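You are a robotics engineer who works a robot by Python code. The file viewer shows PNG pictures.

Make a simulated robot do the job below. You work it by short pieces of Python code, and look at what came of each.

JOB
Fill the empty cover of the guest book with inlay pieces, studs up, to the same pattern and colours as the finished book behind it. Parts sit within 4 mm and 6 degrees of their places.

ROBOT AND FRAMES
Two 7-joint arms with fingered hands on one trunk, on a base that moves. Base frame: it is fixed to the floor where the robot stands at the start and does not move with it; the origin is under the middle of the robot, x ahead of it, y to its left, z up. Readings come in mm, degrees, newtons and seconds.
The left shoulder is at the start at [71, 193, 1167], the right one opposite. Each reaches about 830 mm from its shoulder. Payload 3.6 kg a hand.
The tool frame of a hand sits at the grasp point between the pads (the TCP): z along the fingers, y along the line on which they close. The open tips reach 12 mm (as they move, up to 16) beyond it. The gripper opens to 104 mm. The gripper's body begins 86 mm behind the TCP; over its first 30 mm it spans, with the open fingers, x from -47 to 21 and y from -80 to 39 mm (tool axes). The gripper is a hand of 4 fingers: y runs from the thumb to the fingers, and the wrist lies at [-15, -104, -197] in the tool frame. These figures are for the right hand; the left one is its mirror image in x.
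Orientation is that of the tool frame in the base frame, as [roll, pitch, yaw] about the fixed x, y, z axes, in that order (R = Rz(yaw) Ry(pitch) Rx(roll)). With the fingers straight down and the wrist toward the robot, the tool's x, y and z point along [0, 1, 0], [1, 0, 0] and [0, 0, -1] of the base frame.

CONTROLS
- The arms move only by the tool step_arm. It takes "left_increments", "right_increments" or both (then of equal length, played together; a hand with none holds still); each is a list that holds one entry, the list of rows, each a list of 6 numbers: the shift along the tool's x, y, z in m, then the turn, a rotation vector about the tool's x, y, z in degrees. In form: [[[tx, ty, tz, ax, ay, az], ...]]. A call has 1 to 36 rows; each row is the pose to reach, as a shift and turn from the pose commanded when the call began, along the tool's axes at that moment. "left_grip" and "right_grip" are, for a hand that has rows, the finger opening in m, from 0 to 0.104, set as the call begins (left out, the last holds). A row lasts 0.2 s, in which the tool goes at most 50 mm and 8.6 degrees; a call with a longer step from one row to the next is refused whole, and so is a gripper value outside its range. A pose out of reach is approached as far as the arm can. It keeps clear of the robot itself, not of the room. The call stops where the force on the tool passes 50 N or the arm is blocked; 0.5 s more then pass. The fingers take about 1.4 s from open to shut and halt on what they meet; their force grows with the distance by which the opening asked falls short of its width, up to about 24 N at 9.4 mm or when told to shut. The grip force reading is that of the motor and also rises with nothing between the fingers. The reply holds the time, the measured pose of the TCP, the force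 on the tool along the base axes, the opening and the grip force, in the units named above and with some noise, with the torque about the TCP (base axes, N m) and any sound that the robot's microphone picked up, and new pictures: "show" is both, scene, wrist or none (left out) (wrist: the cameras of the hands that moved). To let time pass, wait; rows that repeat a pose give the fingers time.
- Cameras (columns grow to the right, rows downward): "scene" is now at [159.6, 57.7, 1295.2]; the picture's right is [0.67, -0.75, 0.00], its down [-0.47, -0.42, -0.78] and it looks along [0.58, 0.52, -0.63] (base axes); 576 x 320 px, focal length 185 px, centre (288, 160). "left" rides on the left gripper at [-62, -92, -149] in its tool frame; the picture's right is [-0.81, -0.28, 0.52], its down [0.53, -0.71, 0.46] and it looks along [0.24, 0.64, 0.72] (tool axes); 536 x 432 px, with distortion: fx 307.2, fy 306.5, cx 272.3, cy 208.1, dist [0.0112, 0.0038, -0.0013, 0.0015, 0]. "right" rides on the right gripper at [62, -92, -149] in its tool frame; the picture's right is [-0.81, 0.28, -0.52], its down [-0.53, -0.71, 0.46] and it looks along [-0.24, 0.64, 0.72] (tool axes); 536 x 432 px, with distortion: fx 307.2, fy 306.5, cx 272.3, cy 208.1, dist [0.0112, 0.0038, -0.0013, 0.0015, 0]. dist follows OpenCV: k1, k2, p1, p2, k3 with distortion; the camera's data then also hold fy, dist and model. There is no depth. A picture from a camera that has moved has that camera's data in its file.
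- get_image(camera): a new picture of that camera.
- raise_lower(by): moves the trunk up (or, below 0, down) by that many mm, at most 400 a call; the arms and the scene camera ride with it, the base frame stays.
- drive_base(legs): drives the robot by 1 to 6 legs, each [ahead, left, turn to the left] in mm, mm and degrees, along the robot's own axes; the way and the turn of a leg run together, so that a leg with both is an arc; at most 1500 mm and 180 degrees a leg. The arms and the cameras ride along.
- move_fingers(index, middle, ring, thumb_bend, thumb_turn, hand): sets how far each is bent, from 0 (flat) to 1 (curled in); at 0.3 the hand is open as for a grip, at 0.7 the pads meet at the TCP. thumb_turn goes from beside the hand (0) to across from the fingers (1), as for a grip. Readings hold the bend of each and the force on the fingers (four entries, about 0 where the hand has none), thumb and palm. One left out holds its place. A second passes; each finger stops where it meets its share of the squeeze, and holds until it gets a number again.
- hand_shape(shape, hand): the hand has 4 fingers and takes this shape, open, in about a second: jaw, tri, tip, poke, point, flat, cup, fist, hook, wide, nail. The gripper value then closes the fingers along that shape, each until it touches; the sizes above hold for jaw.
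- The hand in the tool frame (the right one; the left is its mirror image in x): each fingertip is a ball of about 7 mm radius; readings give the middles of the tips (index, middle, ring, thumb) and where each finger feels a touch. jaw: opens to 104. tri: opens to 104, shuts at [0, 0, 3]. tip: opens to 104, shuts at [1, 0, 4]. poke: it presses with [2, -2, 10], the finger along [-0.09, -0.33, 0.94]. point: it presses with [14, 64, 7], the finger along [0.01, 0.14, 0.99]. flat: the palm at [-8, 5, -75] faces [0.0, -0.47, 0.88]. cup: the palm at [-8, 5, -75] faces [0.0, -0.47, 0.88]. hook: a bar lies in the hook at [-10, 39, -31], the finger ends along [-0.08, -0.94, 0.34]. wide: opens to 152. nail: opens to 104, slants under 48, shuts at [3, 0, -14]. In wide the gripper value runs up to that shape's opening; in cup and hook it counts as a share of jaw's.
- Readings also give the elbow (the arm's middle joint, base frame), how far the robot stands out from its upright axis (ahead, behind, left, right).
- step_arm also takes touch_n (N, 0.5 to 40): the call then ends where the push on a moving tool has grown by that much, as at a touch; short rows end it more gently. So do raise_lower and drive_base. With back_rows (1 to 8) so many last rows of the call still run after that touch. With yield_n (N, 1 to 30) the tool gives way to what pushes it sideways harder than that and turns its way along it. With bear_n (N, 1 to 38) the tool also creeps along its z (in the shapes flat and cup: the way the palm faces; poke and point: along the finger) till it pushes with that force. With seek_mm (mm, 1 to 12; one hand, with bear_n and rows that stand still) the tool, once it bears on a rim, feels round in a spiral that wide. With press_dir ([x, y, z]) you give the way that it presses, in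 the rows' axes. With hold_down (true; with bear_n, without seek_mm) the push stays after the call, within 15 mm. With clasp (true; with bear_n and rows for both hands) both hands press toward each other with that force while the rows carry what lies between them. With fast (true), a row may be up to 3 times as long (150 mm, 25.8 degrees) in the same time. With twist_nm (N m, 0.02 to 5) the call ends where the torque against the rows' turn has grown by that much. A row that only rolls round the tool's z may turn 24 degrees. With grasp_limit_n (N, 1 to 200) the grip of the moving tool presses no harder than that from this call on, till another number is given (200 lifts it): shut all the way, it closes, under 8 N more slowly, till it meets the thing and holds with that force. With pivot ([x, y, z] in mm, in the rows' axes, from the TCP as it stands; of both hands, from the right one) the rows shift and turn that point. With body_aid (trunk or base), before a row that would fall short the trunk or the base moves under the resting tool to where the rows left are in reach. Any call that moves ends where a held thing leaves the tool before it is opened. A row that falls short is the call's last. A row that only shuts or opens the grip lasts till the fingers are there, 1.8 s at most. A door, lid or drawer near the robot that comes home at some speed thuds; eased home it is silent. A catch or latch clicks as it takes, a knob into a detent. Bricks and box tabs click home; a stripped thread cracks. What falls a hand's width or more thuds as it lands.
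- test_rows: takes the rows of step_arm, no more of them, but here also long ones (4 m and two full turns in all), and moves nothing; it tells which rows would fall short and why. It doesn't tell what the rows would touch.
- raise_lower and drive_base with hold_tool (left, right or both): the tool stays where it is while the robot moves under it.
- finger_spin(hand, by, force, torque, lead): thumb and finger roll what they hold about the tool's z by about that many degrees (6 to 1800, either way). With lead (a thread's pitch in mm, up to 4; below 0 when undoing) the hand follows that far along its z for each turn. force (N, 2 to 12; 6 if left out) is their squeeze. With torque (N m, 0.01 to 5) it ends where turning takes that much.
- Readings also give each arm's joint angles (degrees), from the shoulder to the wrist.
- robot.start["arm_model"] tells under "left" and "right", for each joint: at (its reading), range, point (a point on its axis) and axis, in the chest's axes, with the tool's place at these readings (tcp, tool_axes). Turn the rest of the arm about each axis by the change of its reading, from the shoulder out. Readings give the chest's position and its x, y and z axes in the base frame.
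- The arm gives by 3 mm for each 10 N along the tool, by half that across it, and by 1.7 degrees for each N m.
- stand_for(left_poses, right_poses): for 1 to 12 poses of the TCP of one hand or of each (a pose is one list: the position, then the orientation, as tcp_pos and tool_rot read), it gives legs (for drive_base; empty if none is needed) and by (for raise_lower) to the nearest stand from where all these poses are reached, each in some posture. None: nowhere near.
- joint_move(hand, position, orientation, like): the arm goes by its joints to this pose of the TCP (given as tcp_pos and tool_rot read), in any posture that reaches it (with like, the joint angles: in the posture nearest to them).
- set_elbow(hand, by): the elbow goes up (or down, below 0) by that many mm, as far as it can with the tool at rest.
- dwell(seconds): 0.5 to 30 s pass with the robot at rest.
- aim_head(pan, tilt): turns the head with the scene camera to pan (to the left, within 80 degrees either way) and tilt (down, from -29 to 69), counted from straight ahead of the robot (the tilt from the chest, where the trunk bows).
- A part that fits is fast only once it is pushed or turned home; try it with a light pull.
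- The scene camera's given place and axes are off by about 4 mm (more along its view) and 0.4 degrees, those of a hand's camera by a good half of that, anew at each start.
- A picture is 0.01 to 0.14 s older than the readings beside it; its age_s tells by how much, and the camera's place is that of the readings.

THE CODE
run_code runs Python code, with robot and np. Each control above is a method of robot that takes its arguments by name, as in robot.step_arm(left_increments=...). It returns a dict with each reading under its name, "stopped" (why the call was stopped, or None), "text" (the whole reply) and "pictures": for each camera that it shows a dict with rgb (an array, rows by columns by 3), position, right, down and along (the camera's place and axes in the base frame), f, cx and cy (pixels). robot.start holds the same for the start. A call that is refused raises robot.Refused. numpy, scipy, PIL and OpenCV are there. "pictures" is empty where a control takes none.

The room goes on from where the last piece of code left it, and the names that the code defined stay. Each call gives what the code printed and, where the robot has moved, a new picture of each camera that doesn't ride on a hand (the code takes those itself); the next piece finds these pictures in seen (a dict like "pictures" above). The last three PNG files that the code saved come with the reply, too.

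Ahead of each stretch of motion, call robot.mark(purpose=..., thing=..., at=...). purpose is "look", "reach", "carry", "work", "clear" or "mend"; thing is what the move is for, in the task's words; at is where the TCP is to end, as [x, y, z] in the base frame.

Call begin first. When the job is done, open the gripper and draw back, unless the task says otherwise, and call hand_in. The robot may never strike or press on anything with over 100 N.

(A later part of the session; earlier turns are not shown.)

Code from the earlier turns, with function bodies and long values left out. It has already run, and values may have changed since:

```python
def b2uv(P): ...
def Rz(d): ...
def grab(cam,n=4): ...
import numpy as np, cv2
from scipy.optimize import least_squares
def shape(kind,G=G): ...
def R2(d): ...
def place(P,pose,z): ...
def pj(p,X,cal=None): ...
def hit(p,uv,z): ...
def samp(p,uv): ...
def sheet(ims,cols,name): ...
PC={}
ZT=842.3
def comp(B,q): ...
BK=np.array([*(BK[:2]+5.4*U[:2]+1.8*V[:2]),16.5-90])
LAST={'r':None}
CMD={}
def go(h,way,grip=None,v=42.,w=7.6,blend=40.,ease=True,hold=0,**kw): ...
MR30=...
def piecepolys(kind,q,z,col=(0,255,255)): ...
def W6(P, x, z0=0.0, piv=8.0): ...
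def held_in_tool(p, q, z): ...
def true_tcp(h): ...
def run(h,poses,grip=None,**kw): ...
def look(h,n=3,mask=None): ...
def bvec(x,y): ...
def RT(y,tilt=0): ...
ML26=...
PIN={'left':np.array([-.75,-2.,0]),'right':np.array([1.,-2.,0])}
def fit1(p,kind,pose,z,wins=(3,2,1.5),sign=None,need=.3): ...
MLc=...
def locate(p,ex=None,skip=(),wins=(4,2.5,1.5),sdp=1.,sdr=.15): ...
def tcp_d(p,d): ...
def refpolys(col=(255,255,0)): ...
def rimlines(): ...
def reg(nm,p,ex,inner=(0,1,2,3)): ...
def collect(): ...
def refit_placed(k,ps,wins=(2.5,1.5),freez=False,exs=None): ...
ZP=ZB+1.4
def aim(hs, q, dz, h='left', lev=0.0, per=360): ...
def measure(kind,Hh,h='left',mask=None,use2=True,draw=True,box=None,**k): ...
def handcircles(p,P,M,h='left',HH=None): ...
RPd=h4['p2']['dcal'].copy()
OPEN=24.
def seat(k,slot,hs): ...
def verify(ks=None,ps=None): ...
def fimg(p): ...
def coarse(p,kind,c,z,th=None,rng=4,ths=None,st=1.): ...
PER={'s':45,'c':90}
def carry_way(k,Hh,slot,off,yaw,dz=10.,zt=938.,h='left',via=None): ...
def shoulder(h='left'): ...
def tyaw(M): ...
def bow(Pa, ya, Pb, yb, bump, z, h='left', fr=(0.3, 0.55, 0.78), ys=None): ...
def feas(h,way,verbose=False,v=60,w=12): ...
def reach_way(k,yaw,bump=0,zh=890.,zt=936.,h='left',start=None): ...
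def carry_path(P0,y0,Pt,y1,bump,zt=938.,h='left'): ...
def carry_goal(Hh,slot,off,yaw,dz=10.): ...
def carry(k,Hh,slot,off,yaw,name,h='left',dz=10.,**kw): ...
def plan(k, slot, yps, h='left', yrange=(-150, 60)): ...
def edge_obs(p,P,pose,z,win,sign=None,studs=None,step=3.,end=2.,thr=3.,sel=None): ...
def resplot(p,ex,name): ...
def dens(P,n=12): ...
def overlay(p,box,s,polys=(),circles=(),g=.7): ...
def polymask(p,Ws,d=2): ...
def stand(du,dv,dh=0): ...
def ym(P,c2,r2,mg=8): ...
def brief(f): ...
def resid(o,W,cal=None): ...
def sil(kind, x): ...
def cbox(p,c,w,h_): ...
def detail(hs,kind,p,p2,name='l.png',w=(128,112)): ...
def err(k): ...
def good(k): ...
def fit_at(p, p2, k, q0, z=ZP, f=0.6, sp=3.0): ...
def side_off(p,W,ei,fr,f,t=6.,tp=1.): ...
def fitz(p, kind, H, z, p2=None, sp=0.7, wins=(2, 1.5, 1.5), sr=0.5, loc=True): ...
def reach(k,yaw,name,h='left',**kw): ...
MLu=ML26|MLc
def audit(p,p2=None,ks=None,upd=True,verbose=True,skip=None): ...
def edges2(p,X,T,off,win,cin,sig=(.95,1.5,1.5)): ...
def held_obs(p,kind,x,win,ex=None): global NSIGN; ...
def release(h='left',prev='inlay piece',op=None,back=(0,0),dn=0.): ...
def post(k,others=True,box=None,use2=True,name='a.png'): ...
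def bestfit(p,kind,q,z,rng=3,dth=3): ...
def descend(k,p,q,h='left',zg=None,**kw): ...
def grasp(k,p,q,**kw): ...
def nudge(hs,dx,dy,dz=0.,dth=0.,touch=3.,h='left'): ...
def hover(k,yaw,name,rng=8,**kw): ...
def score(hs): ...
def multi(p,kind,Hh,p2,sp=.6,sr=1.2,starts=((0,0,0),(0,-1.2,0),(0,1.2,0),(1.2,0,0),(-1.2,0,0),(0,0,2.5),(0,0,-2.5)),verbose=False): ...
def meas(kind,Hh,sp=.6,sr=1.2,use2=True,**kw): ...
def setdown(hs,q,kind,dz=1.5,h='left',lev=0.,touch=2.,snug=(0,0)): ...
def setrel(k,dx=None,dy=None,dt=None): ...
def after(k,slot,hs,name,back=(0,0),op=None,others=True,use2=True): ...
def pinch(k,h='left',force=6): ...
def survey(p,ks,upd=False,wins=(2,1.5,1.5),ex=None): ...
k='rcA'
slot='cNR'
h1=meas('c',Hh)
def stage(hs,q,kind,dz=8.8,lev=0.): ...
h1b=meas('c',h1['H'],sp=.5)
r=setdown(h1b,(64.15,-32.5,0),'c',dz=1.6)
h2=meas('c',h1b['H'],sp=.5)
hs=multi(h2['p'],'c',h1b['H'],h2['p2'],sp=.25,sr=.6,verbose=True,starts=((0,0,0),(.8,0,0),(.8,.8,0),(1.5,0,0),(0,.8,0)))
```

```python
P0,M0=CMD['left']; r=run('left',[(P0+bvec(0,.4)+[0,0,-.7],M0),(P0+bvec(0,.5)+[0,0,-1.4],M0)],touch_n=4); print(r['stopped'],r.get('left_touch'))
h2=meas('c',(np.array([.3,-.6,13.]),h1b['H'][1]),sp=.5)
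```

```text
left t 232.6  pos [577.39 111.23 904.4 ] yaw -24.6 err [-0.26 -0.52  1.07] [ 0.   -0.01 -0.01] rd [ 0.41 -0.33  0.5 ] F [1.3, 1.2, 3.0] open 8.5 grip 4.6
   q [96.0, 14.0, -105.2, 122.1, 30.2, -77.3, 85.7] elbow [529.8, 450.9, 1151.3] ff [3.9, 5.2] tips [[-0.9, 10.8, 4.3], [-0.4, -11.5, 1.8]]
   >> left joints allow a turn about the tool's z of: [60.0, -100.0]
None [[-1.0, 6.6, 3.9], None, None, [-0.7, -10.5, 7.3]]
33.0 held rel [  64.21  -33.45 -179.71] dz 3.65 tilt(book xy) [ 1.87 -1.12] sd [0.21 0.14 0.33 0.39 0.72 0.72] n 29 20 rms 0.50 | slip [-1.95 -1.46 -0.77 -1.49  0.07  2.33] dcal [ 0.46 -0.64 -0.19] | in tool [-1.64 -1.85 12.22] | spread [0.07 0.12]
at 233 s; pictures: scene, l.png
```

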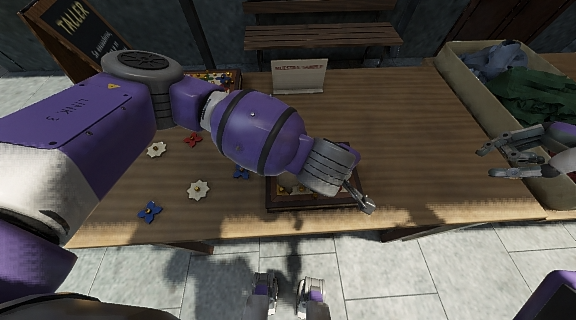

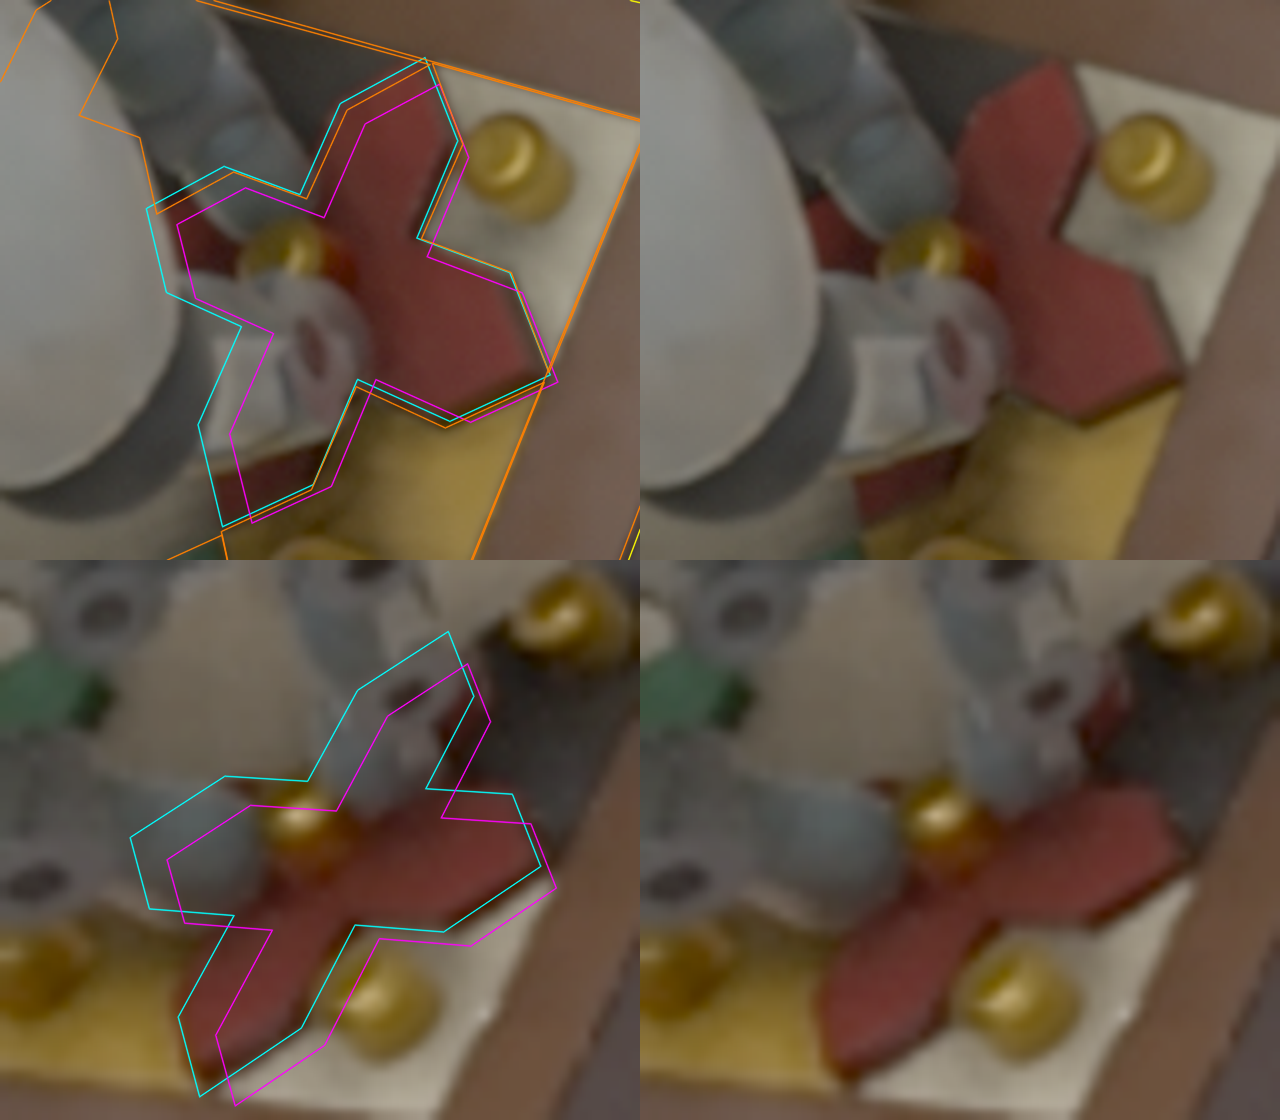

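```python
P0,M0=CMD['left']; r=run('left',[(P0+bvec(-.5,.8)+[0,0,0],M0)]*3); print(r['stopped'],r.get('left_touch'),r['left_force'],r['left_ft_torque'])
h2=meas('c',(np.array([-.3,-.6,12.5]),h1b['H'][1]),sp=.5)
```

```text
left t 233.4  pos [577.37 111.38 904.04] yaw -24.6 err [-0.84 -0.95  0.44] [-0.04 -0.04 -0.  ] rd [0.03 0.42 0.66] F [2.4, 0.0, 2.5] open 6.8 grip 6.0
   q [96.0, 14.3, -105.2, 122.2, 30.2, -77.2, 85.6] elbow [530.3, 450.0, 1150.0] ff [7.0, 5.7] tips [[-0.7, 9.8, 5.6], [-0.1, -11.9, 2.9]]
   >> left joints allow a turn about the tool's z of: [50.0, -100.0]
None [[-1.5, 5.3, 4.8], None, None, [-1.0, -8.5, 3.4]] [2.4, 0.0, 2.5] [-0.01, 0.02, -0.01]
35.3 held rel [ 64.08 -33.46 179.97] dz 3.90 tilt(book xy) [ 1.99 -1.06] sd [0.2  0.14 0.31 0.38 0.71 0.64] n 31 22 rms 0.47 | slip [-2.24 -1.61 -0.41 -1.5   0.23  2.65] dcal [-0.58 -0.54 -0.24] | in tool [-2.52 -2.   12.09] | spread [0.05 0.12]
at 233 s; pictures: scene, l.png
```

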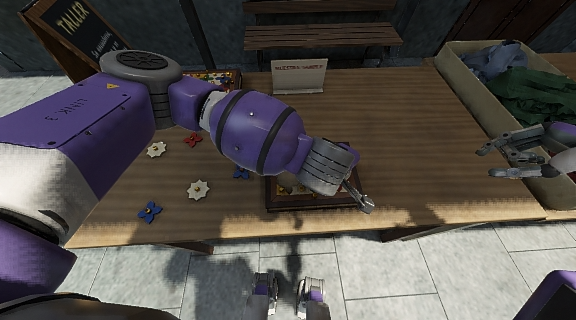

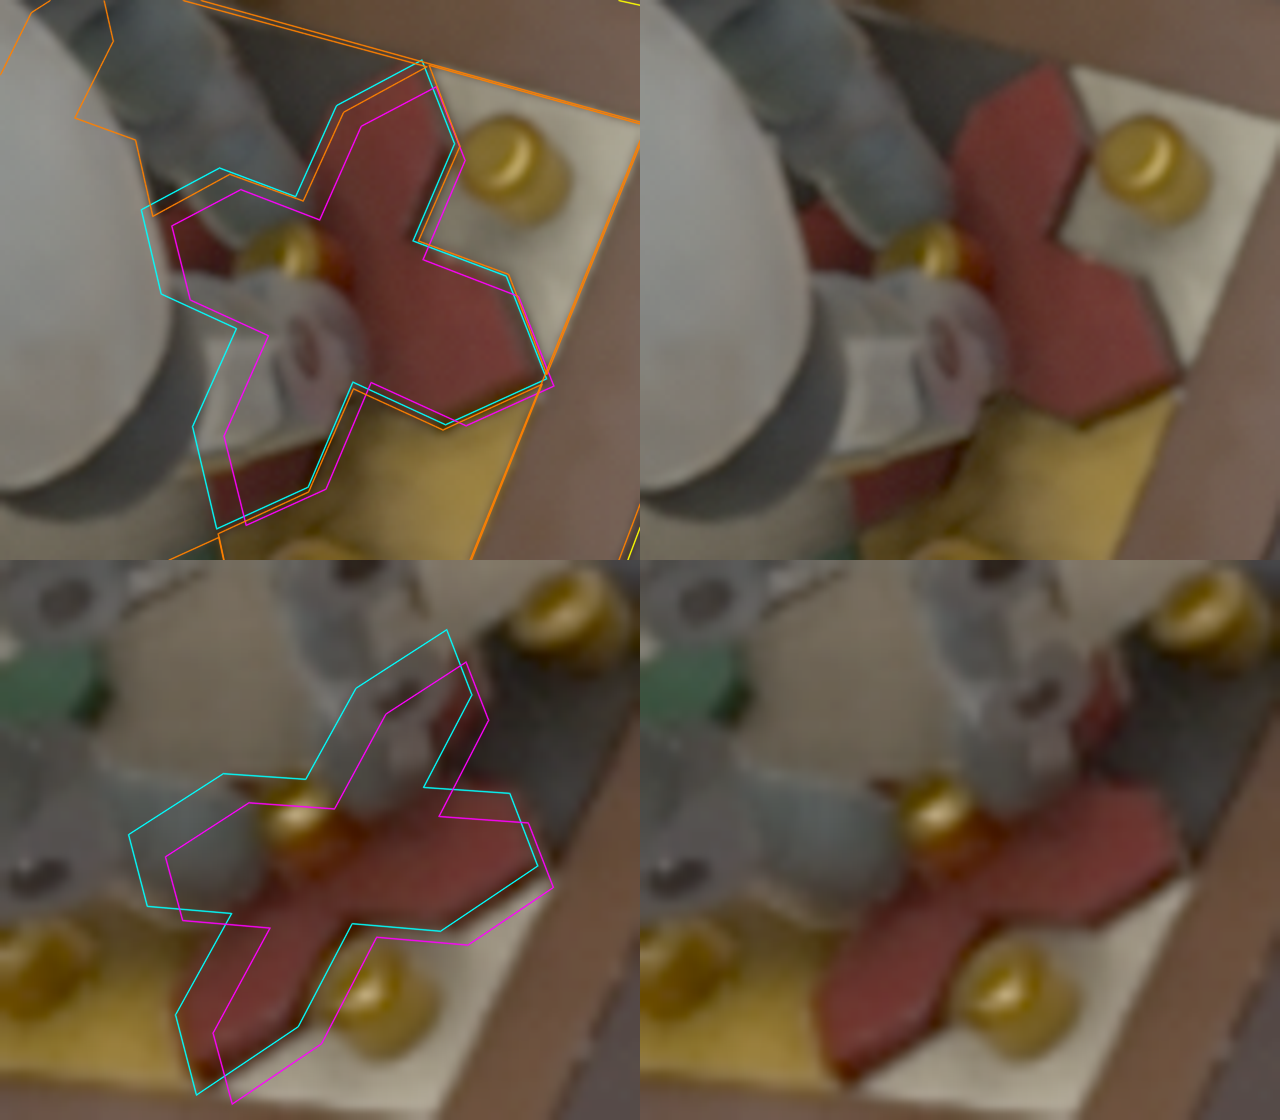

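```python
def lk(pA,pB,X,half=6):
    # shift of the patch round the 3D point between two pictures, less what the camera's own shift explains; in book mm
    ua=pj(pA,np.array([X]))[0]; ub=pj(pB,np.array([X]))[0]; g=np.stack(np.meshgrid(np.arange(-half,half+.1),np.arange(-half,half+.1)),-1).reshape(-1,2); g=g[np.linalg.norm(g,axis=1)<=half]
    A=samp(pA,ua+g); f=lambda s:((lambda B:(B-B.mean(0))-s[2]*(A-A.mean(0)))(samp(pB,ub+g+s[:2]))).ravel()
    s=least_squares(f,[0.01,0.01,1.],diff_step=None,x_scale=[1,1,.1],jac=lambda s:np.stack([(f(s+d)-f(s-d))/(2*np.linalg.norm(d)) for d in np.diag([.25,.25,.01])],1))
    Y=hit(pB,np.array([ub+s.x[:2]]),X[2])[0]; return R2(-BK[2])@(Y-X)[:2],np.sqrt(np.mean(s.fun**2))
for j in ('dhA','wqA','yhB','ssA','lsB','yqA','gcA','whA'):
    X=np.r_[PC[j]['pose'][:2],ZP+5]; print(PC[j]['slot'],'right cam',*lk(h1b['p2'],h2['p2'],X),'| left cam',*lk(h1b['p'],h2['p'],X,10))
sheet([overlay(h1b['p2'],(60,230,200,340),6),overlay(h2['p2'],(60,230,200,340),6)],2,'r.png')
```

```text
hR right cam [1.28 0.26] 5.494834308380127 | left cam [-1.68  6.77] 3.64273972981878
qNR right cam [ 0.02 -0.03] 2.8807511404237403 | left cam [ 0.1  -0.04] 3.3297590743268763
hNR right cam [-0.43 -0.63] 5.47891502578162 | left cam [-0.49 -0.06] 2.981208697154729
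stripR right cam [0.02 0.05] 2.036460706012348 | left cam [-0.17  0.41] 3.849856606504115
stripN right cam [0.13 0.1 ] 4.595439063832443 | left cam [0.11 0.02] 4.637007230336349
qFR right cam [0.11 0.04] 2.9766553173334023 | left cam [-2.68 -5.69] 1.4345635857861978
cNM right cam [0.28 4.46] 3.6443665354512453 | left cam [-0.2   0.68] 3.995714268236787
hFR right cam [-0.    0.05] 2.049799940723182 | left cam [-0.51 -7.38] 1.2406777628076304
at 233 s; pictures: r.png
```

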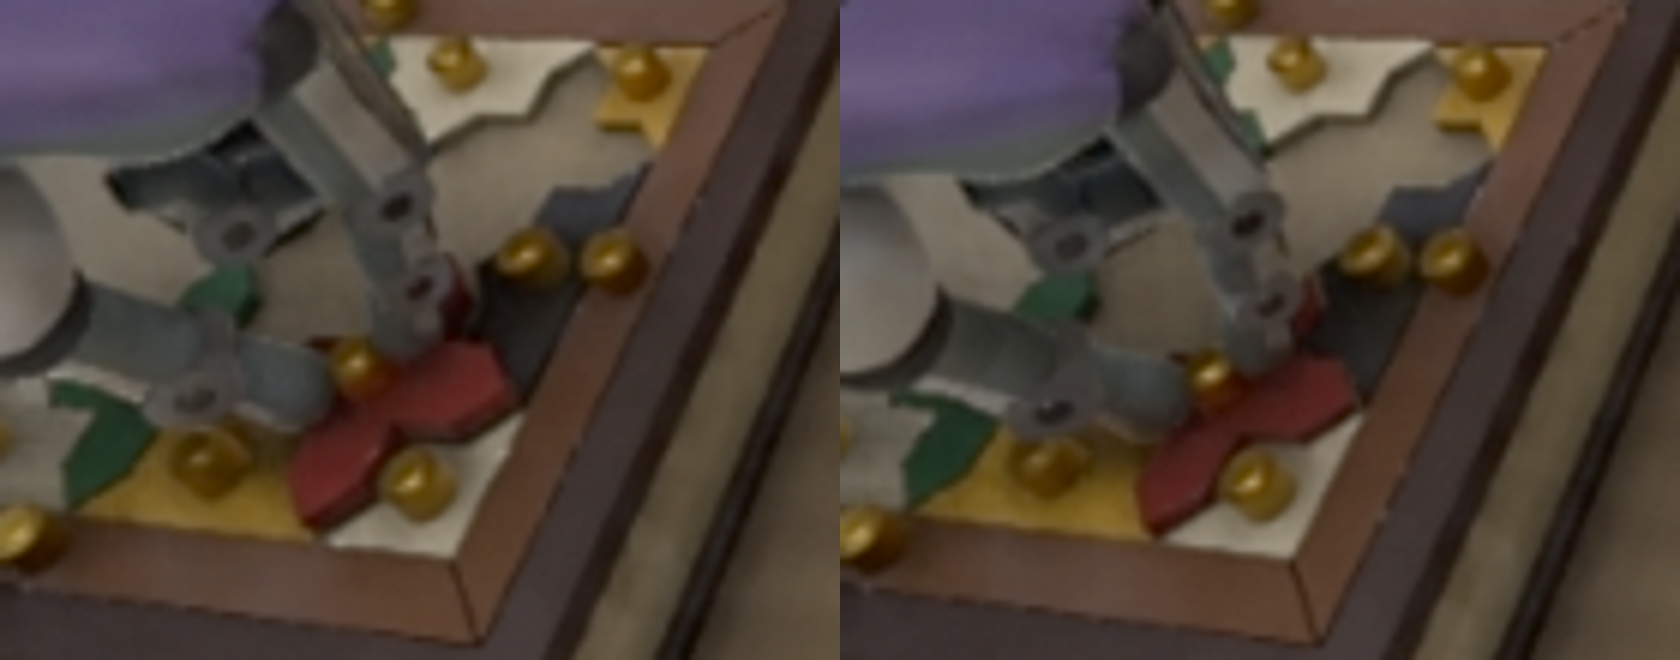

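```python
setrel('yhB',dx=-.55); setrel('dhA',dx=.7,dy=-.4)
robot.mark(purpose='work',thing='red cross',at=CMD['left'][0].tolist())
r=run('left',[CMD['left']]*3,grip=16); print(r.get('left_touch'),r['left_force'])
def meas2(k,q0,z,mask=None,sp=1.,use2=True,sr=1.5):
    p=look('left',4,MLu if mask is None else mask); p2=look('right',3,MR30) if use2 else None
    if p2 is not None: p2['dcal']=RPd.copy()
    d=PC[k]; s_=d.pop('slot',None); hd=d.get('held'); d['held']=True
    locate(p,polymask(p,[place(shape(d['kind']),q0,z)],4)); P,M=tcp_d(p,p['dcal']); H=(M.T@(np.r_[q0[:2],z]-P),M.T@Rz(q0[2]))
    hs=multi(p,d['kind'],H,p2,sp=sp,sr=sr,starts=((0,0,0),(.8,0,0),(-.8,0,0),(0,.8,0),(0,-.8,0)),verbose=True); d['held']=hd
    if s_: d['slot']=s_
    detail(hs,d['kind'],p,p2); return hs
h3=meas2(k,comp(BK,np.array([63.8,-32.4,180])),ZP+.5)
```

```text
left t 235.3  pos [578.42 112.69 903.87] yaw -24.6 err [0.42 0.61 0.17] [ 0.02 -0.04 -0.04] rd [ 0.38  0.71 -0.57] F [-0.6, -0.5, 0.2] open 18.0 grip 0.1
   q [95.9, 14.2, -105.3, 122.2, 30.1, -77.2, 85.7] elbow [530.3, 450.0, 1150.0] ff [0.0, 0.0] tips [[-1.6, 15.3, 4.5], [0.2, -16.2, 2.4]]
   >> left joints allow a turn about the tool's z of: [50.0, -100.0]
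None [-0.6, -0.5, 0.2]
31.4 held rel [  64.06  -33.54 -179.72] dz 1.69 tilt(book xy) [ 0.32 -0.17] sd [0.24 0.22 0.42 0.51 1.09 0.74] n 23 21 rms  [-2.49 -1.57 13.46]
31.4 held rel [  64.05  -33.53 -179.71] dz 1.66 tilt(book xy) [ 0.29 -0.22] sd [0.24 0.22 0.42 0.51 1.09 0.74] n 23 21 rms  [-2.48 -1.57 13.5 ]
31.5 held rel [  64.07  -33.55 -179.73] dz 1.73 tilt(book xy) [ 0.37 -0.09] sd [0.24 0.22 0.42 0.51 1.09 0.74] n 23 21 rms  [-2.51 -1.57 13.42]
31.6 held rel [  64.08  -33.52 -179.74] dz 1.68 tilt(book xy) [ 0.31 -0.13] sd [0.24 0.22 0.42 0.51 1.09 0.74] n 23 21 rms  [-2.49 -1.54 13.47]
31.2 held rel [  64.05  -33.57 -179.72] dz 1.71 tilt(book xy) [ 0.35 -0.18] sd [0.24 0.22 0.42 0.51 1.09 0.74] n 23 20 rms  [-2.5  -1.6  13.44]
31.6 held rel [  64.08  -33.52 -179.74] dz 1.68 tilt(book xy) [ 0.31 -0.13] sd [0.24 0.22 0.42 0.51 1.09 0.74] n 23 21 rms 0.58 | slip [-0.97 -1.5   0.21 -0.31  0.11 -0.25] dcal [ 1.26 -0.61 -0.72] | in tool [-2.49 -1.54 13.47] | spread [0.01 0.02]
at 235 s; pictures: scene, l.png
```

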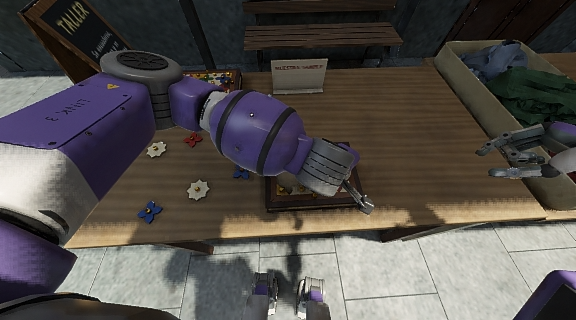

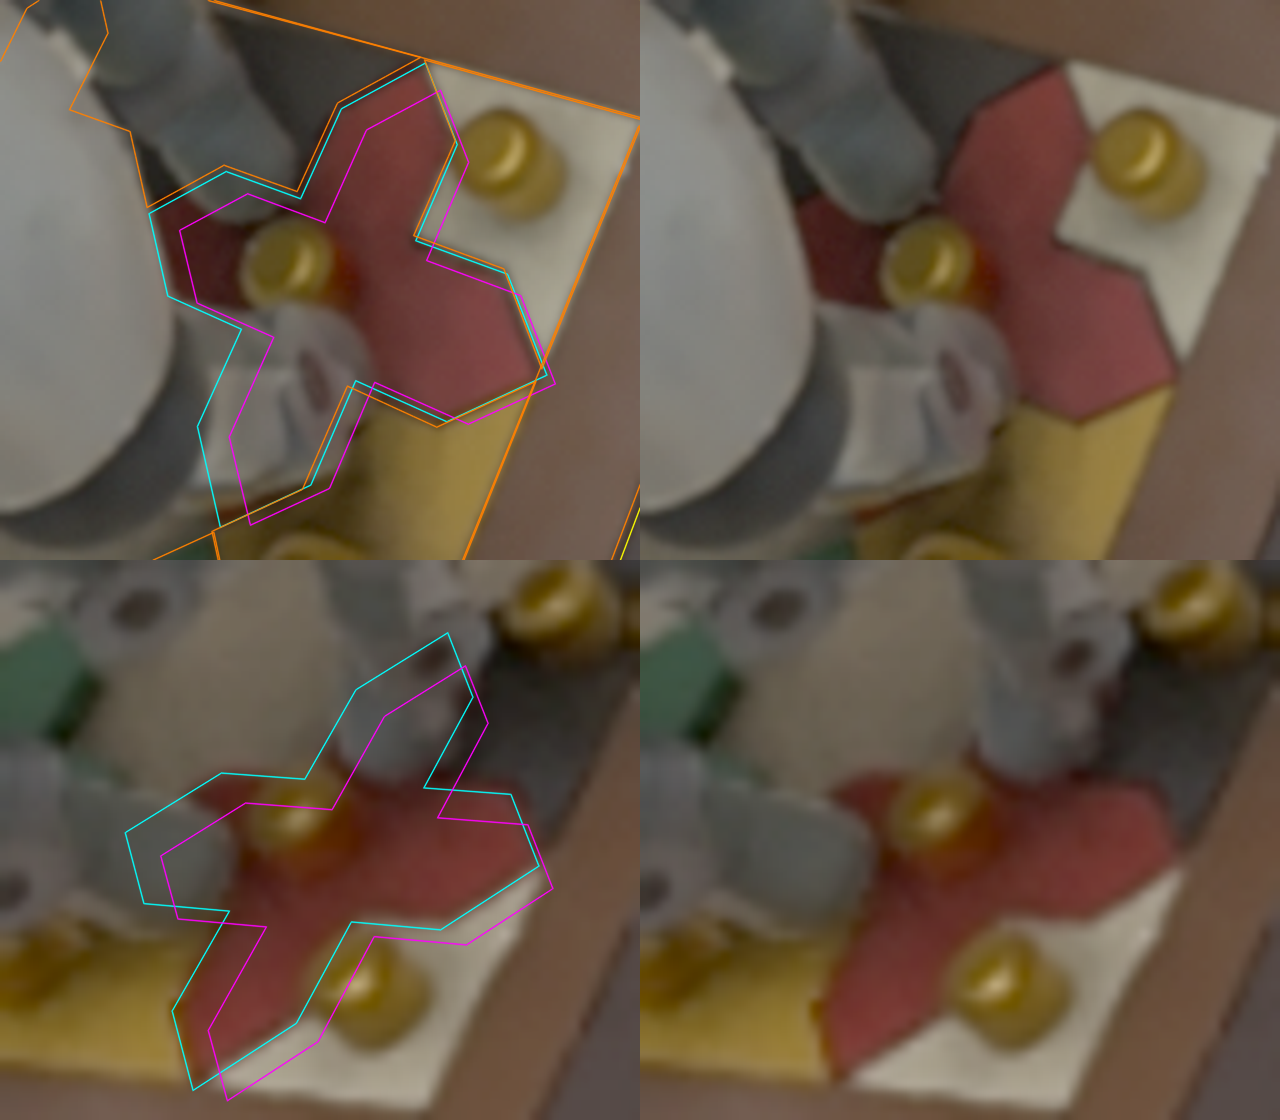

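```python
h3['c'][:2]=comp(BK,np.array([63.7,-32.9,0]))[:2]; seat(k,slot,h3)
P0,M0=CMD['left']; robot.mark(purpose='clear',thing='red cross',at=(P0+[0,0,20]).tolist())
run('left',[(P0+[0,0,z],M0) for z in (4,12,20)])
pa,pb=post(k)
o=survey(pa,['dhA','yqA','whA','gcB'])
plan('bcA','cFR',[-95,-80,-70])
```

```text
left t 236.3  pos [577.46 111.61 923.91] yaw -24.6 err [-0.65 -0.63  0.16] [-0.04 -0.    0.04] rd [ 0.54 -0.21  0.29] F [-0.6, 0.4, -0.1] open 18.0 grip 0.1
   q [97.7, 14.4, -102.9, 123.9, 33.0, -78.9, 85.0] elbow [530.7, 455.9, 1160.3] ff [0.0, 0.0] tips [[-1.6, 15.3, 4.5], [0.2, -16.2, 2.4]]
   >> left joints allow a turn about the tool's z of: [50.0, -100.0]
coarse shift [0. 0. 0.]
   cNR err [ 0.38 -1.29 -0.11] sd [0.13 0.1  0.33] dz 0.2 [32, 48] moved [  0.53  -0.31 359.63]
   qNR err [ 0.8  -0.85 -0.04] sd [0.09 0.08 0.32] dz -0.2 [35, 32] moved [ 0.15 -0.18  0.02]
   hR err [ 0.3  -1.36  0.82] sd [0.17 0.15 0.45] dz -0.1 [26, 44] moved [-0.4  -0.96  0.52]
   hNR err [-0.59 -0.73 -0.07] sd [0.06 0.08 0.16] dz -0.7 [50, 51] moved [-0.04 -0.12 -0.14]
   stripN err [-0.47 -0.34 -0.09] sd [0.08 0.18 0.05] dz 0.2 [87, 161] moved [-0.17 -0.05 -0.07]
   hR err [ 0.79 -1.53 -0.07] was [ 0.7 -0.4  0.3] sd [0.19 0.21 0.61] n 24 rms 0.56
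   cFM err [0.3  0.95 0.82] was [0.5  1.16 0.46] sd [0.11 0.12 0.3 ] n 36 rms 0.24
bcA pick -95 bump 45 -> cFR [(-108, 0), (-18, 45)]
bcA pick -80 bump 45 -> cFR [(-93, 0), (-3, 45)]
bcA pick -70 bump 45 -> cFR [(-83, 0), (7, 45)]
at 236 s; pictures: scene, a.png
```

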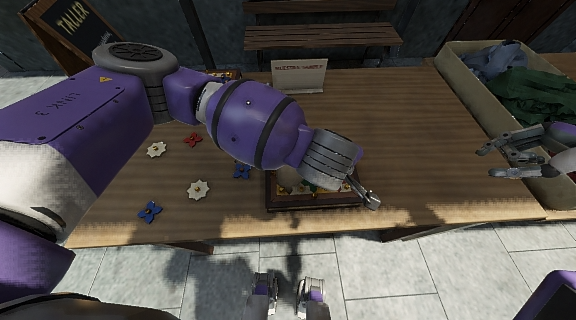

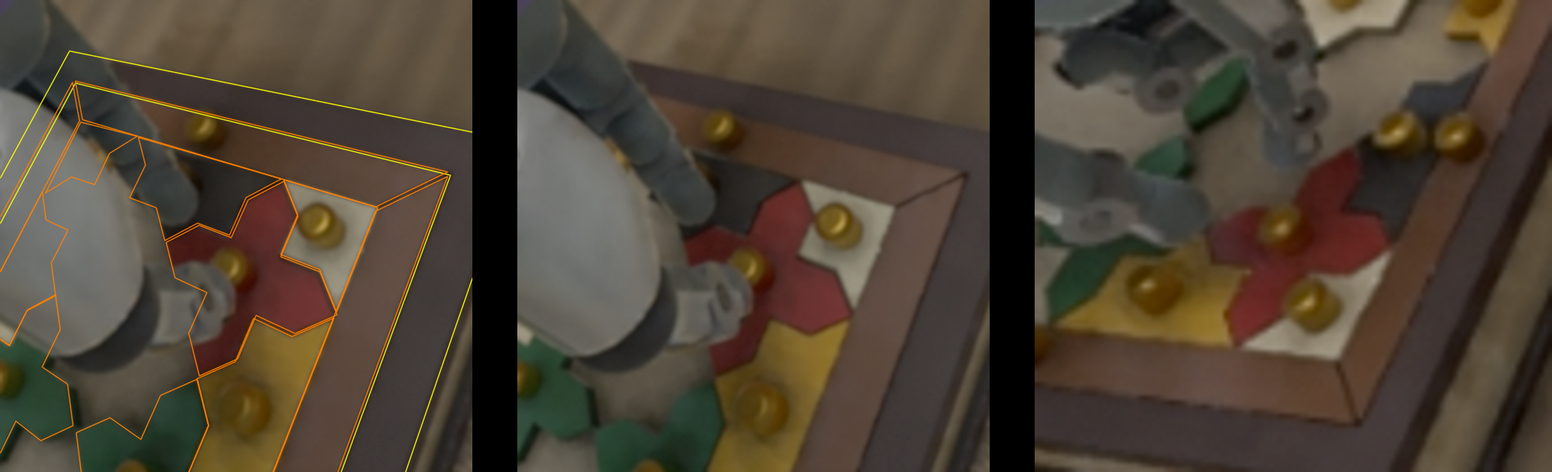

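```python
setrel('rcA',dx=.15,dy=-.85); setrel('dhA',dx=.6,dy=-.7,dt=.3); setrel('yqA',dx=.1,dy=-.4,dt=2.)
k='bcA'; p,q=hover(k,-82,'blue cross')
Hh=grasp(k,p,q)
slot='cFR'; carry(k,Hh,slot,(.1,-.6,0),-95,'blue cross',dz=11.)
h1=meas('c',Hh); o=survey(h1['p'],['dhA','yqA','whA'],ex=polymask(h1['p'],[h1['W'],W6(shape('c'),h1['x'],-6.)],2))
```

```text
bump 45
left t 239.6  pos [392.71 579.69 889.46] yaw -65.3 err [ 0.51 -0.84 -0.54] [-0.18 -0.14  0.02] rd [ 0.49 -0.59 -0.36] F [-0.2, 0.4, 0.2] open 24.9 grip 0.1
   q [120.2, 113.8, -125.6, 114.2, 115.6, -59.2, -87.8] elbow [103.1, 638.7, 1204.4] ff [0.0, 0.0] tips [[1.0, 19.2, 4.2], [0.0, -20.4, 3.1]]
   >> left joints allow a turn about the tool's z of: [150.0, -50.0]
bcA at [392.2  581.59  29.9 ] shift [ 0.6   0.23 -0.18] 0.24233849533348534
left t 240.9  pos [392.38 582.04 859.54] yaw -65.3 err [-0.28  1.04  1.67] [ 0.32 -0.01 -0.03] rd [ 0.92 -0.04 -0.04] F [-0.3, -0.8, -0.2] open 24.9 grip 0.0
   q [118.1, 109.1, -131.6, 110.7, 117.8, -51.7, -92.4] elbow [123.2, 649.1, 1209.0] ff [0.0, 0.1] tips [[1.0, 19.2, 4.2], [0.0, -20.4, 3.1]]
   >> left joints allow a turn about the tool's z of: [160.0, -40.0]
stud in tool [-0.21 -0.21 14.16] shift [-0.11  0.63  0.17] 0.29119318979550407
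left t 242.2  pos [392.09 582.   859.64] yaw -65.3 err [-0.5   0.74  1.35] [ 0.24 -0.01 -0.02] rd [ 0.91 -0.1  -0.04] F [0.0, -0.2, 0.2] open 10.2 grip 5.8
   q [118.1, 109.2, -131.6, 110.8, 117.8, -51.7, -92.4] elbow [118.6, 648.1, 1213.4] ff [4.0, 4.1] tips [[-1.1, 10.0, 4.0], [0.2, -13.1, 2.9]]
   >> left joints allow a turn about the tool's z of: [160.0, -40.0]
gripped: moved [-0.02  0.78 -0.31] in tool [ 0.38 -0.85 14.26] rms 0.30 touch [[-0.7, 4.6, 3.6], [-0.6, -7.3, 3.6]] high 0.2
turn -82 -> -95 bump 0
left t 243.6 STOP pos [414.38 538.61 930.24] yaw -66.8 err [-222.66  410.81   17.  ] [ 0.33  0.14 11.48] rd [-0.38 -0.21 -0.14] F [-0.1, -0.5, -0.7] open 0.4 grip 0.1
   q [116.8, 110.6, -118.4, 123.5, 112.5, -58.0, -75.2] elbow [115.7, 646.4, 1217.4] ff [0.0, 0.0] tips [[-2.3, 6.3, 3.9], [-0.3, -9.4, 2.3]]
   >> left joints allow a turn about the tool's z of: [170.0, -60.0]
   >> stopped in row 5 (left hand): the held thing left the tool; the commanded pose is now the measured one
8.1 held rel [-390.97  -63.05   99.99] dz 27.90 tilt(book xy) [0.28 0.89] sd [0.52 0.61 0.77 0.72 0.96 1.12] n 12 0 rms 0.66 | slip [-0.54  0.05  0.2   0.87  0.51  1.51] dcal [-0.88 -1.76  1.82] | in tool [-0.1  -0.92 13.43] | spread [0.32 0.42]
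   hR err [0.49 0.88 1.28] was [ 0.6 -0.7  0.3] sd [0.46 0.35 1.  ] n 40 rms 0.30
   qFR err [-0.06 -0.28  3.09] was [ 0.1 -0.4  2. ] sd [0.41 0.65 1.69] n 22 rms 0.61
   hFR err [-0.12  1.46 -1.64] was [ 0.09  1.07 -0.03] sd [0.33 0.61 1.13] n 29 rms 0.40
at 244 s; pictures: scene, s.png, l.png
```

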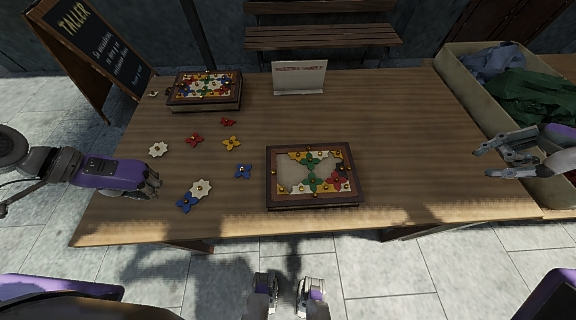

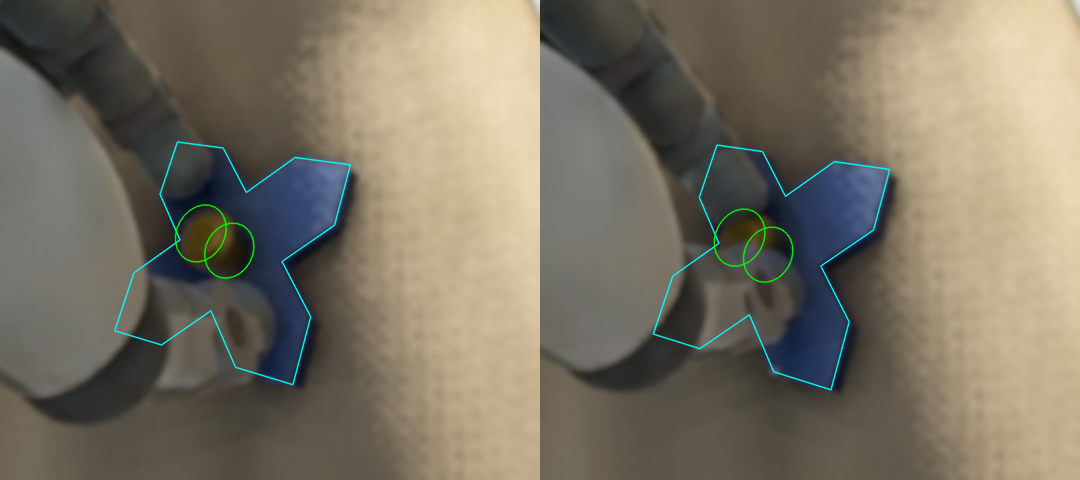

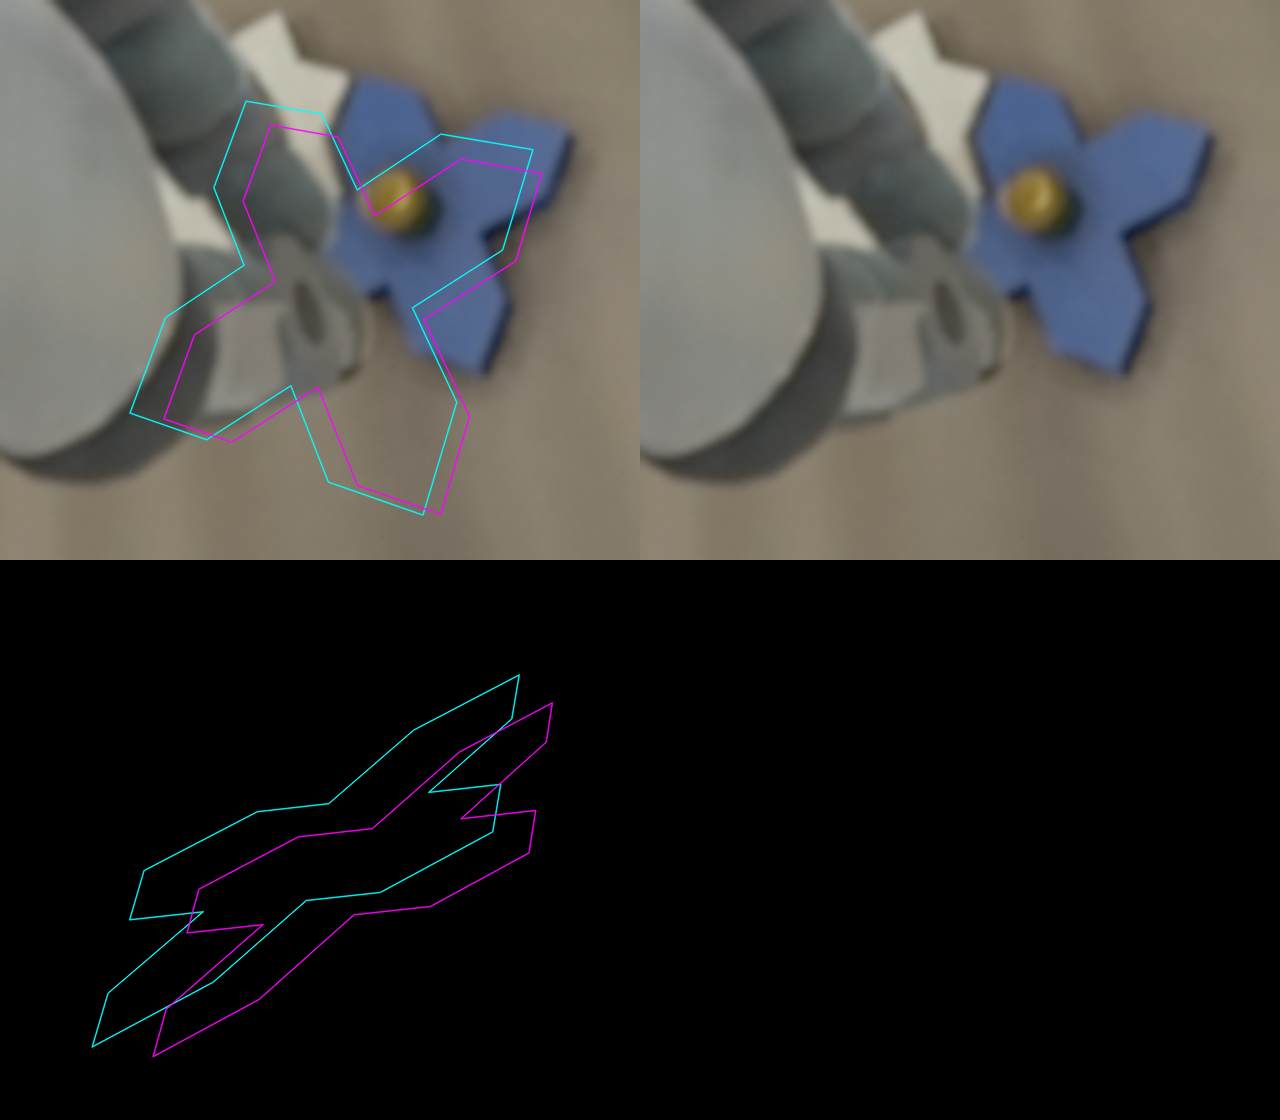

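```python
print(CMD['left'][0],true_tcp('left')[0]); PC['bcA']['held']=False
p=look('left',4,MLc); b=cbox(h1['p'],h1['c'],128,112); c=hit(p,np.array([[b[0]+(1048-640)/5,b[1]+210/5]]),ZT)[0]
qb=coarse(p,'c',c,ZT,rng=4); qb,o,rms=fit1(p,'c',qb,ZT); print('cross',qb,b2uv(np.r_[qb[:2],0]),rms,len(o['ei']))
qs,rs=bestfit(p,'s',PC['wsA']['pose'],ZT,rng=8,dth=10); print('star',qs,qs-PC['wsA']['pose'],rs)
ps=grab('scene',4)
cs=cbox(ps,np.r_[qb[:2],ZT],100,80)
sheet([overlay(p,(220,160,380,300),5,piecepolys('c',qb,ZT)+piecepolys('s',PC['wsA']['pose'],ZT)),overlay(p,(220,160,380,300),5),overlay(ps,cs,8,piecepolys('c',qb,ZT)+piecepolys('s',PC['wsA']['pose'],ZT)),overlay(ps,cs,8)],2,'l.png')
```

```text
[414.38 538.61 930.24] [414.38 538.61 930.24]
cross [436.29 502.41  22.05] [557.87 362.69] 0.13701604970905454 48
star [480.62 483.53  20.99] [ 1.71 -0.92  1.3 ] 0.10715302210839223
at 244 s; pictures: l.png
```

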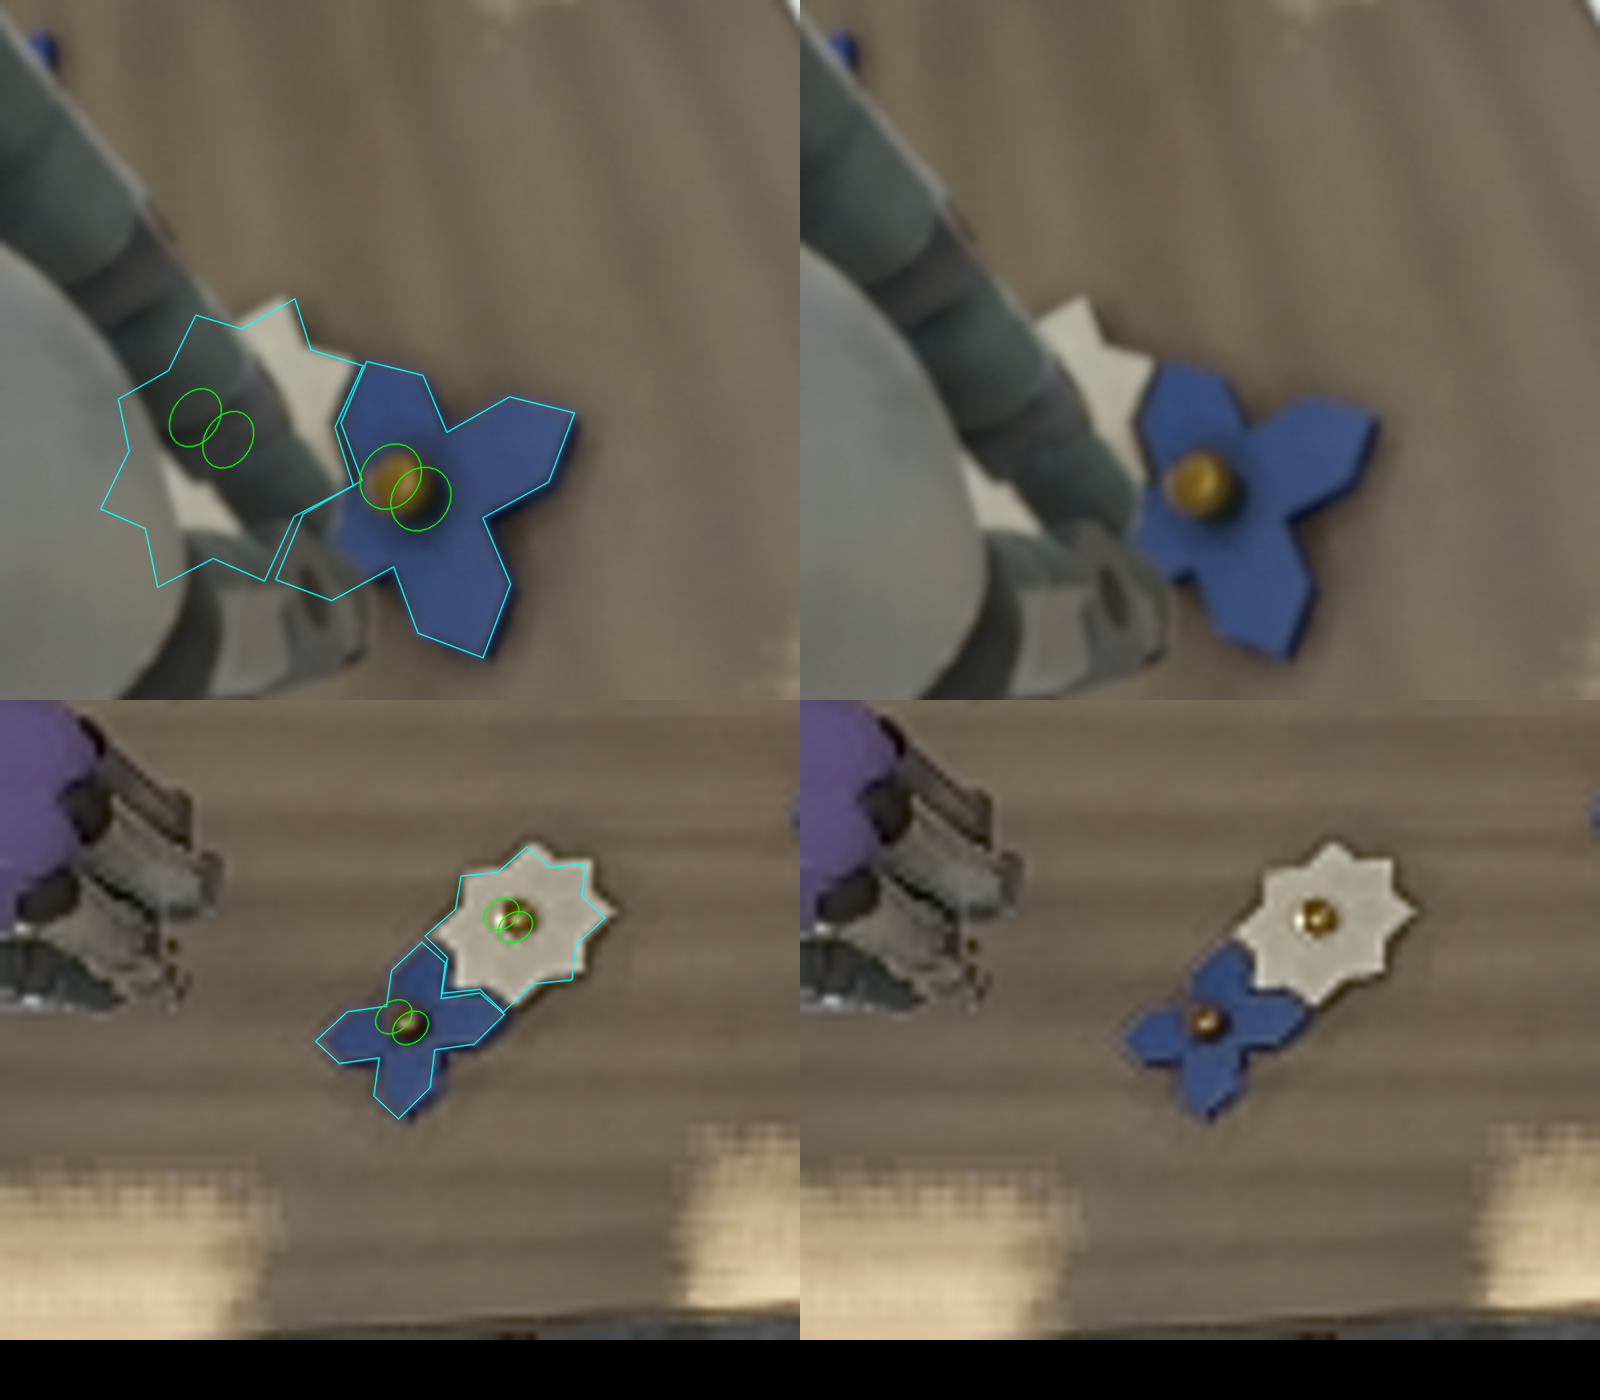

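```python
PC['bcA']['pose']=qb; PC['wsA']['pose']=qs; ZG=857.4
def pinch(k,h='left',force=6):
    d=PC[k]; q=d['pose']; p1=look(h,3,ML26); q1,rms=bestfit(p1,d['kind'],q,ZT)
    off=held_in_tool(p1,q1,ZT)[0] if q1 is not None else None; print('stud in tool',off,'shift',None if q1 is None else q1-q,rms)
    if off is None or abs(off[0]-PIN[h][0])>2.5 or abs(off[1]-PIN[h][1])>3.5 or abs(off[2]-12.3)>2.5:
        overlay(p1,(200,180,440,360),5,piecepolys(d['kind'],q if q1 is None else q1,ZT)).save('l.png'); raise RuntimeError('stud not between the tips')
    up=.8 if d.get('ff',np.zeros(1)).max()>.33 else (-(off[2]-12.3) if off[2]>12.9 else 0.)
    P0,M0=CMD[h]; dx=off[0]+.5; dx=dx*.7 if abs(dx)>.9 else 0.
    run(h,[(P0+[0,0,up]+M0[:,0]*dx,M0)]*(2 if up or dx else 1),grip=0,grasp_limit_n=force); r=LAST['r']
    if r[h+'_gripper_force']<2 : run(h,[(CMD[h][0]+[0,0,.7],CMD[h][1])]*2); r=LAST['r']   # tips rest on the plate: ease up so that they can shut
    tt=r.get(h+'_touch'); ff=np.sort(r[h+'_finger forces'])[-2:]
    p2=look(h,4,MLc); d['pose']=q1; q2,rms=bestfit(p2,d['kind'],q1,ZT,dth=6)
    bx=(210,190,390,350)
    sheet([overlay(p1,bx,3,piecepolys(d['kind'],q1,ZT)),overlay(p2,bx,3,piecepolys(d['kind'],q1 if q2 is None else q2,ZT))],2,'s.png')
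    if q2 is None or not 3.5<r[h+'_opening']<14 or tt is None or tt[0] is None or tt[3] is None: raise RuntimeError('grip doubtful')
    Hh=held_in_tool(p2,q2,ZT); d['held']=True; tips=np.array(r[h+'_fingertips']); hi=(tt[0][2]-tips[0,2]+tt[3][2]-tips[3,2])/2
    print('gripped: moved',q2-q1,'in tool',Hh[0],'rms %.2f'%rms,'touch',[tt[i] for i in (0,3)],'high %.1f'%hi)
    d['Hh']=(np.r_[Hh[0][:2],.5*(Hh[0][2]+12.2)],Hh[1])
    if ff.mean()<.8*r[h+'_gripper_force'] or Hh[0][2]>13.6: raise RuntimeError('pinch may be on the top edge of the stud')
    return d['Hh']
_carry=carry
def carry(*a,**kw):
    _carry(*a,**kw); assert LAST['r']['stopped'] is None, LAST['r']['stopped']
k='bcA'; M1=RT(-86); P1=np.r_[qb[:2],888.]-M1@PIN['left']; P0,M0=CMD['left']
way=[(np.r_[P1[:2]+.15*(P0-P1)[:2],905.],M1),(P1,M1)]; assert feas('left',way+[(np.r_[P1[:2],ZG],M1)],True)
robot.mark(purpose='mend',thing='blue cross',at=[*qb[:2],ZG]); go('left',way,grip=OPEN,v=25,blend=15)
p=look('left',4,ML26); q,rms=bestfit(p,'c',qb,ZT); print(q-qb,rms); assert rms<.5 and np.abs(q-qb).max()<3
Hh=grasp(k,p,q)
```

```text
left t 245.1  pos [438.45 502.06 886.05] yaw -69.0 err [ 1.62  0.51 -1.95] [-0.   -0.14  0.26] rd [-0.15 -0.16  0.45] F [-0.5, 0.2, -0.3] open 20.2 grip 0.2
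   q [113.5, 99.6, -126.5, 122.8, 110.5, -43.9, -74.2] elbow [167.8, 663.3, 1225.4] ff [0.0, 0.1] tips [[0.5, 17.8, 3.8], [-0.1, -19.5, 2.6]]
   >> left joints allow a turn about the tool's z of: [190.0, -30.0]
[1.02 0.69 0.19] 0.18114126575118056
left t 245.9  pos [438.38 502.89 857.89] yaw -69.1 err [1.38 0.93 0.05] [-0.11 -0.14  0.16] rd [ 0.12 -0.39  0.21] F [0.4, 0.0, 2.4] open 20.3 grip 0.0
   q [111.0, 95.5, -130.4, 119.2, 113.4, -37.8, -79.1] elbow [187.9, 667.0, 1224.9] ff [2.2, 0.1] tips [[0.5, 17.8, 3.8], [-0.1, -19.5, 2.6]]
   >> left joints allow a turn about the tool's z of: [190.0, -20.0]
stud in tool [-1.03 -0.4  12.51] shift [ 0.   -0.23 -0.28] 0.3239472620918767
left t 247.2  pos [438.17 503.02 858.27] yaw -69.1 err [ 0.83  0.82 -0.38] [-0.02 -0.12  0.12] rd [ 0.13 -0.32  0.23] F [1.0, 0.9, 1.2] open 4.1 grip 5.7
   q [111.0, 95.6, -130.3, 119.3, 113.3, -37.9, -79.0] elbow [187.9, 667.0, 1224.9] ff [8.7, 7.0] tips [[-1.4, 9.6, 4.6], [0.1, -14.0, 3.2]]
   >> left joints allow a turn about the tool's z of: [190.0, -30.0]
gripped: moved [-1.08  2.27 -0.52] in tool [-1.08 -2.7  12.89] rms 0.18 touch [[-1.6, 6.6, 7.2], [-1.7, -7.9, 4.4]] high 1.9
at 247 s; pictures: scene, s.png
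```

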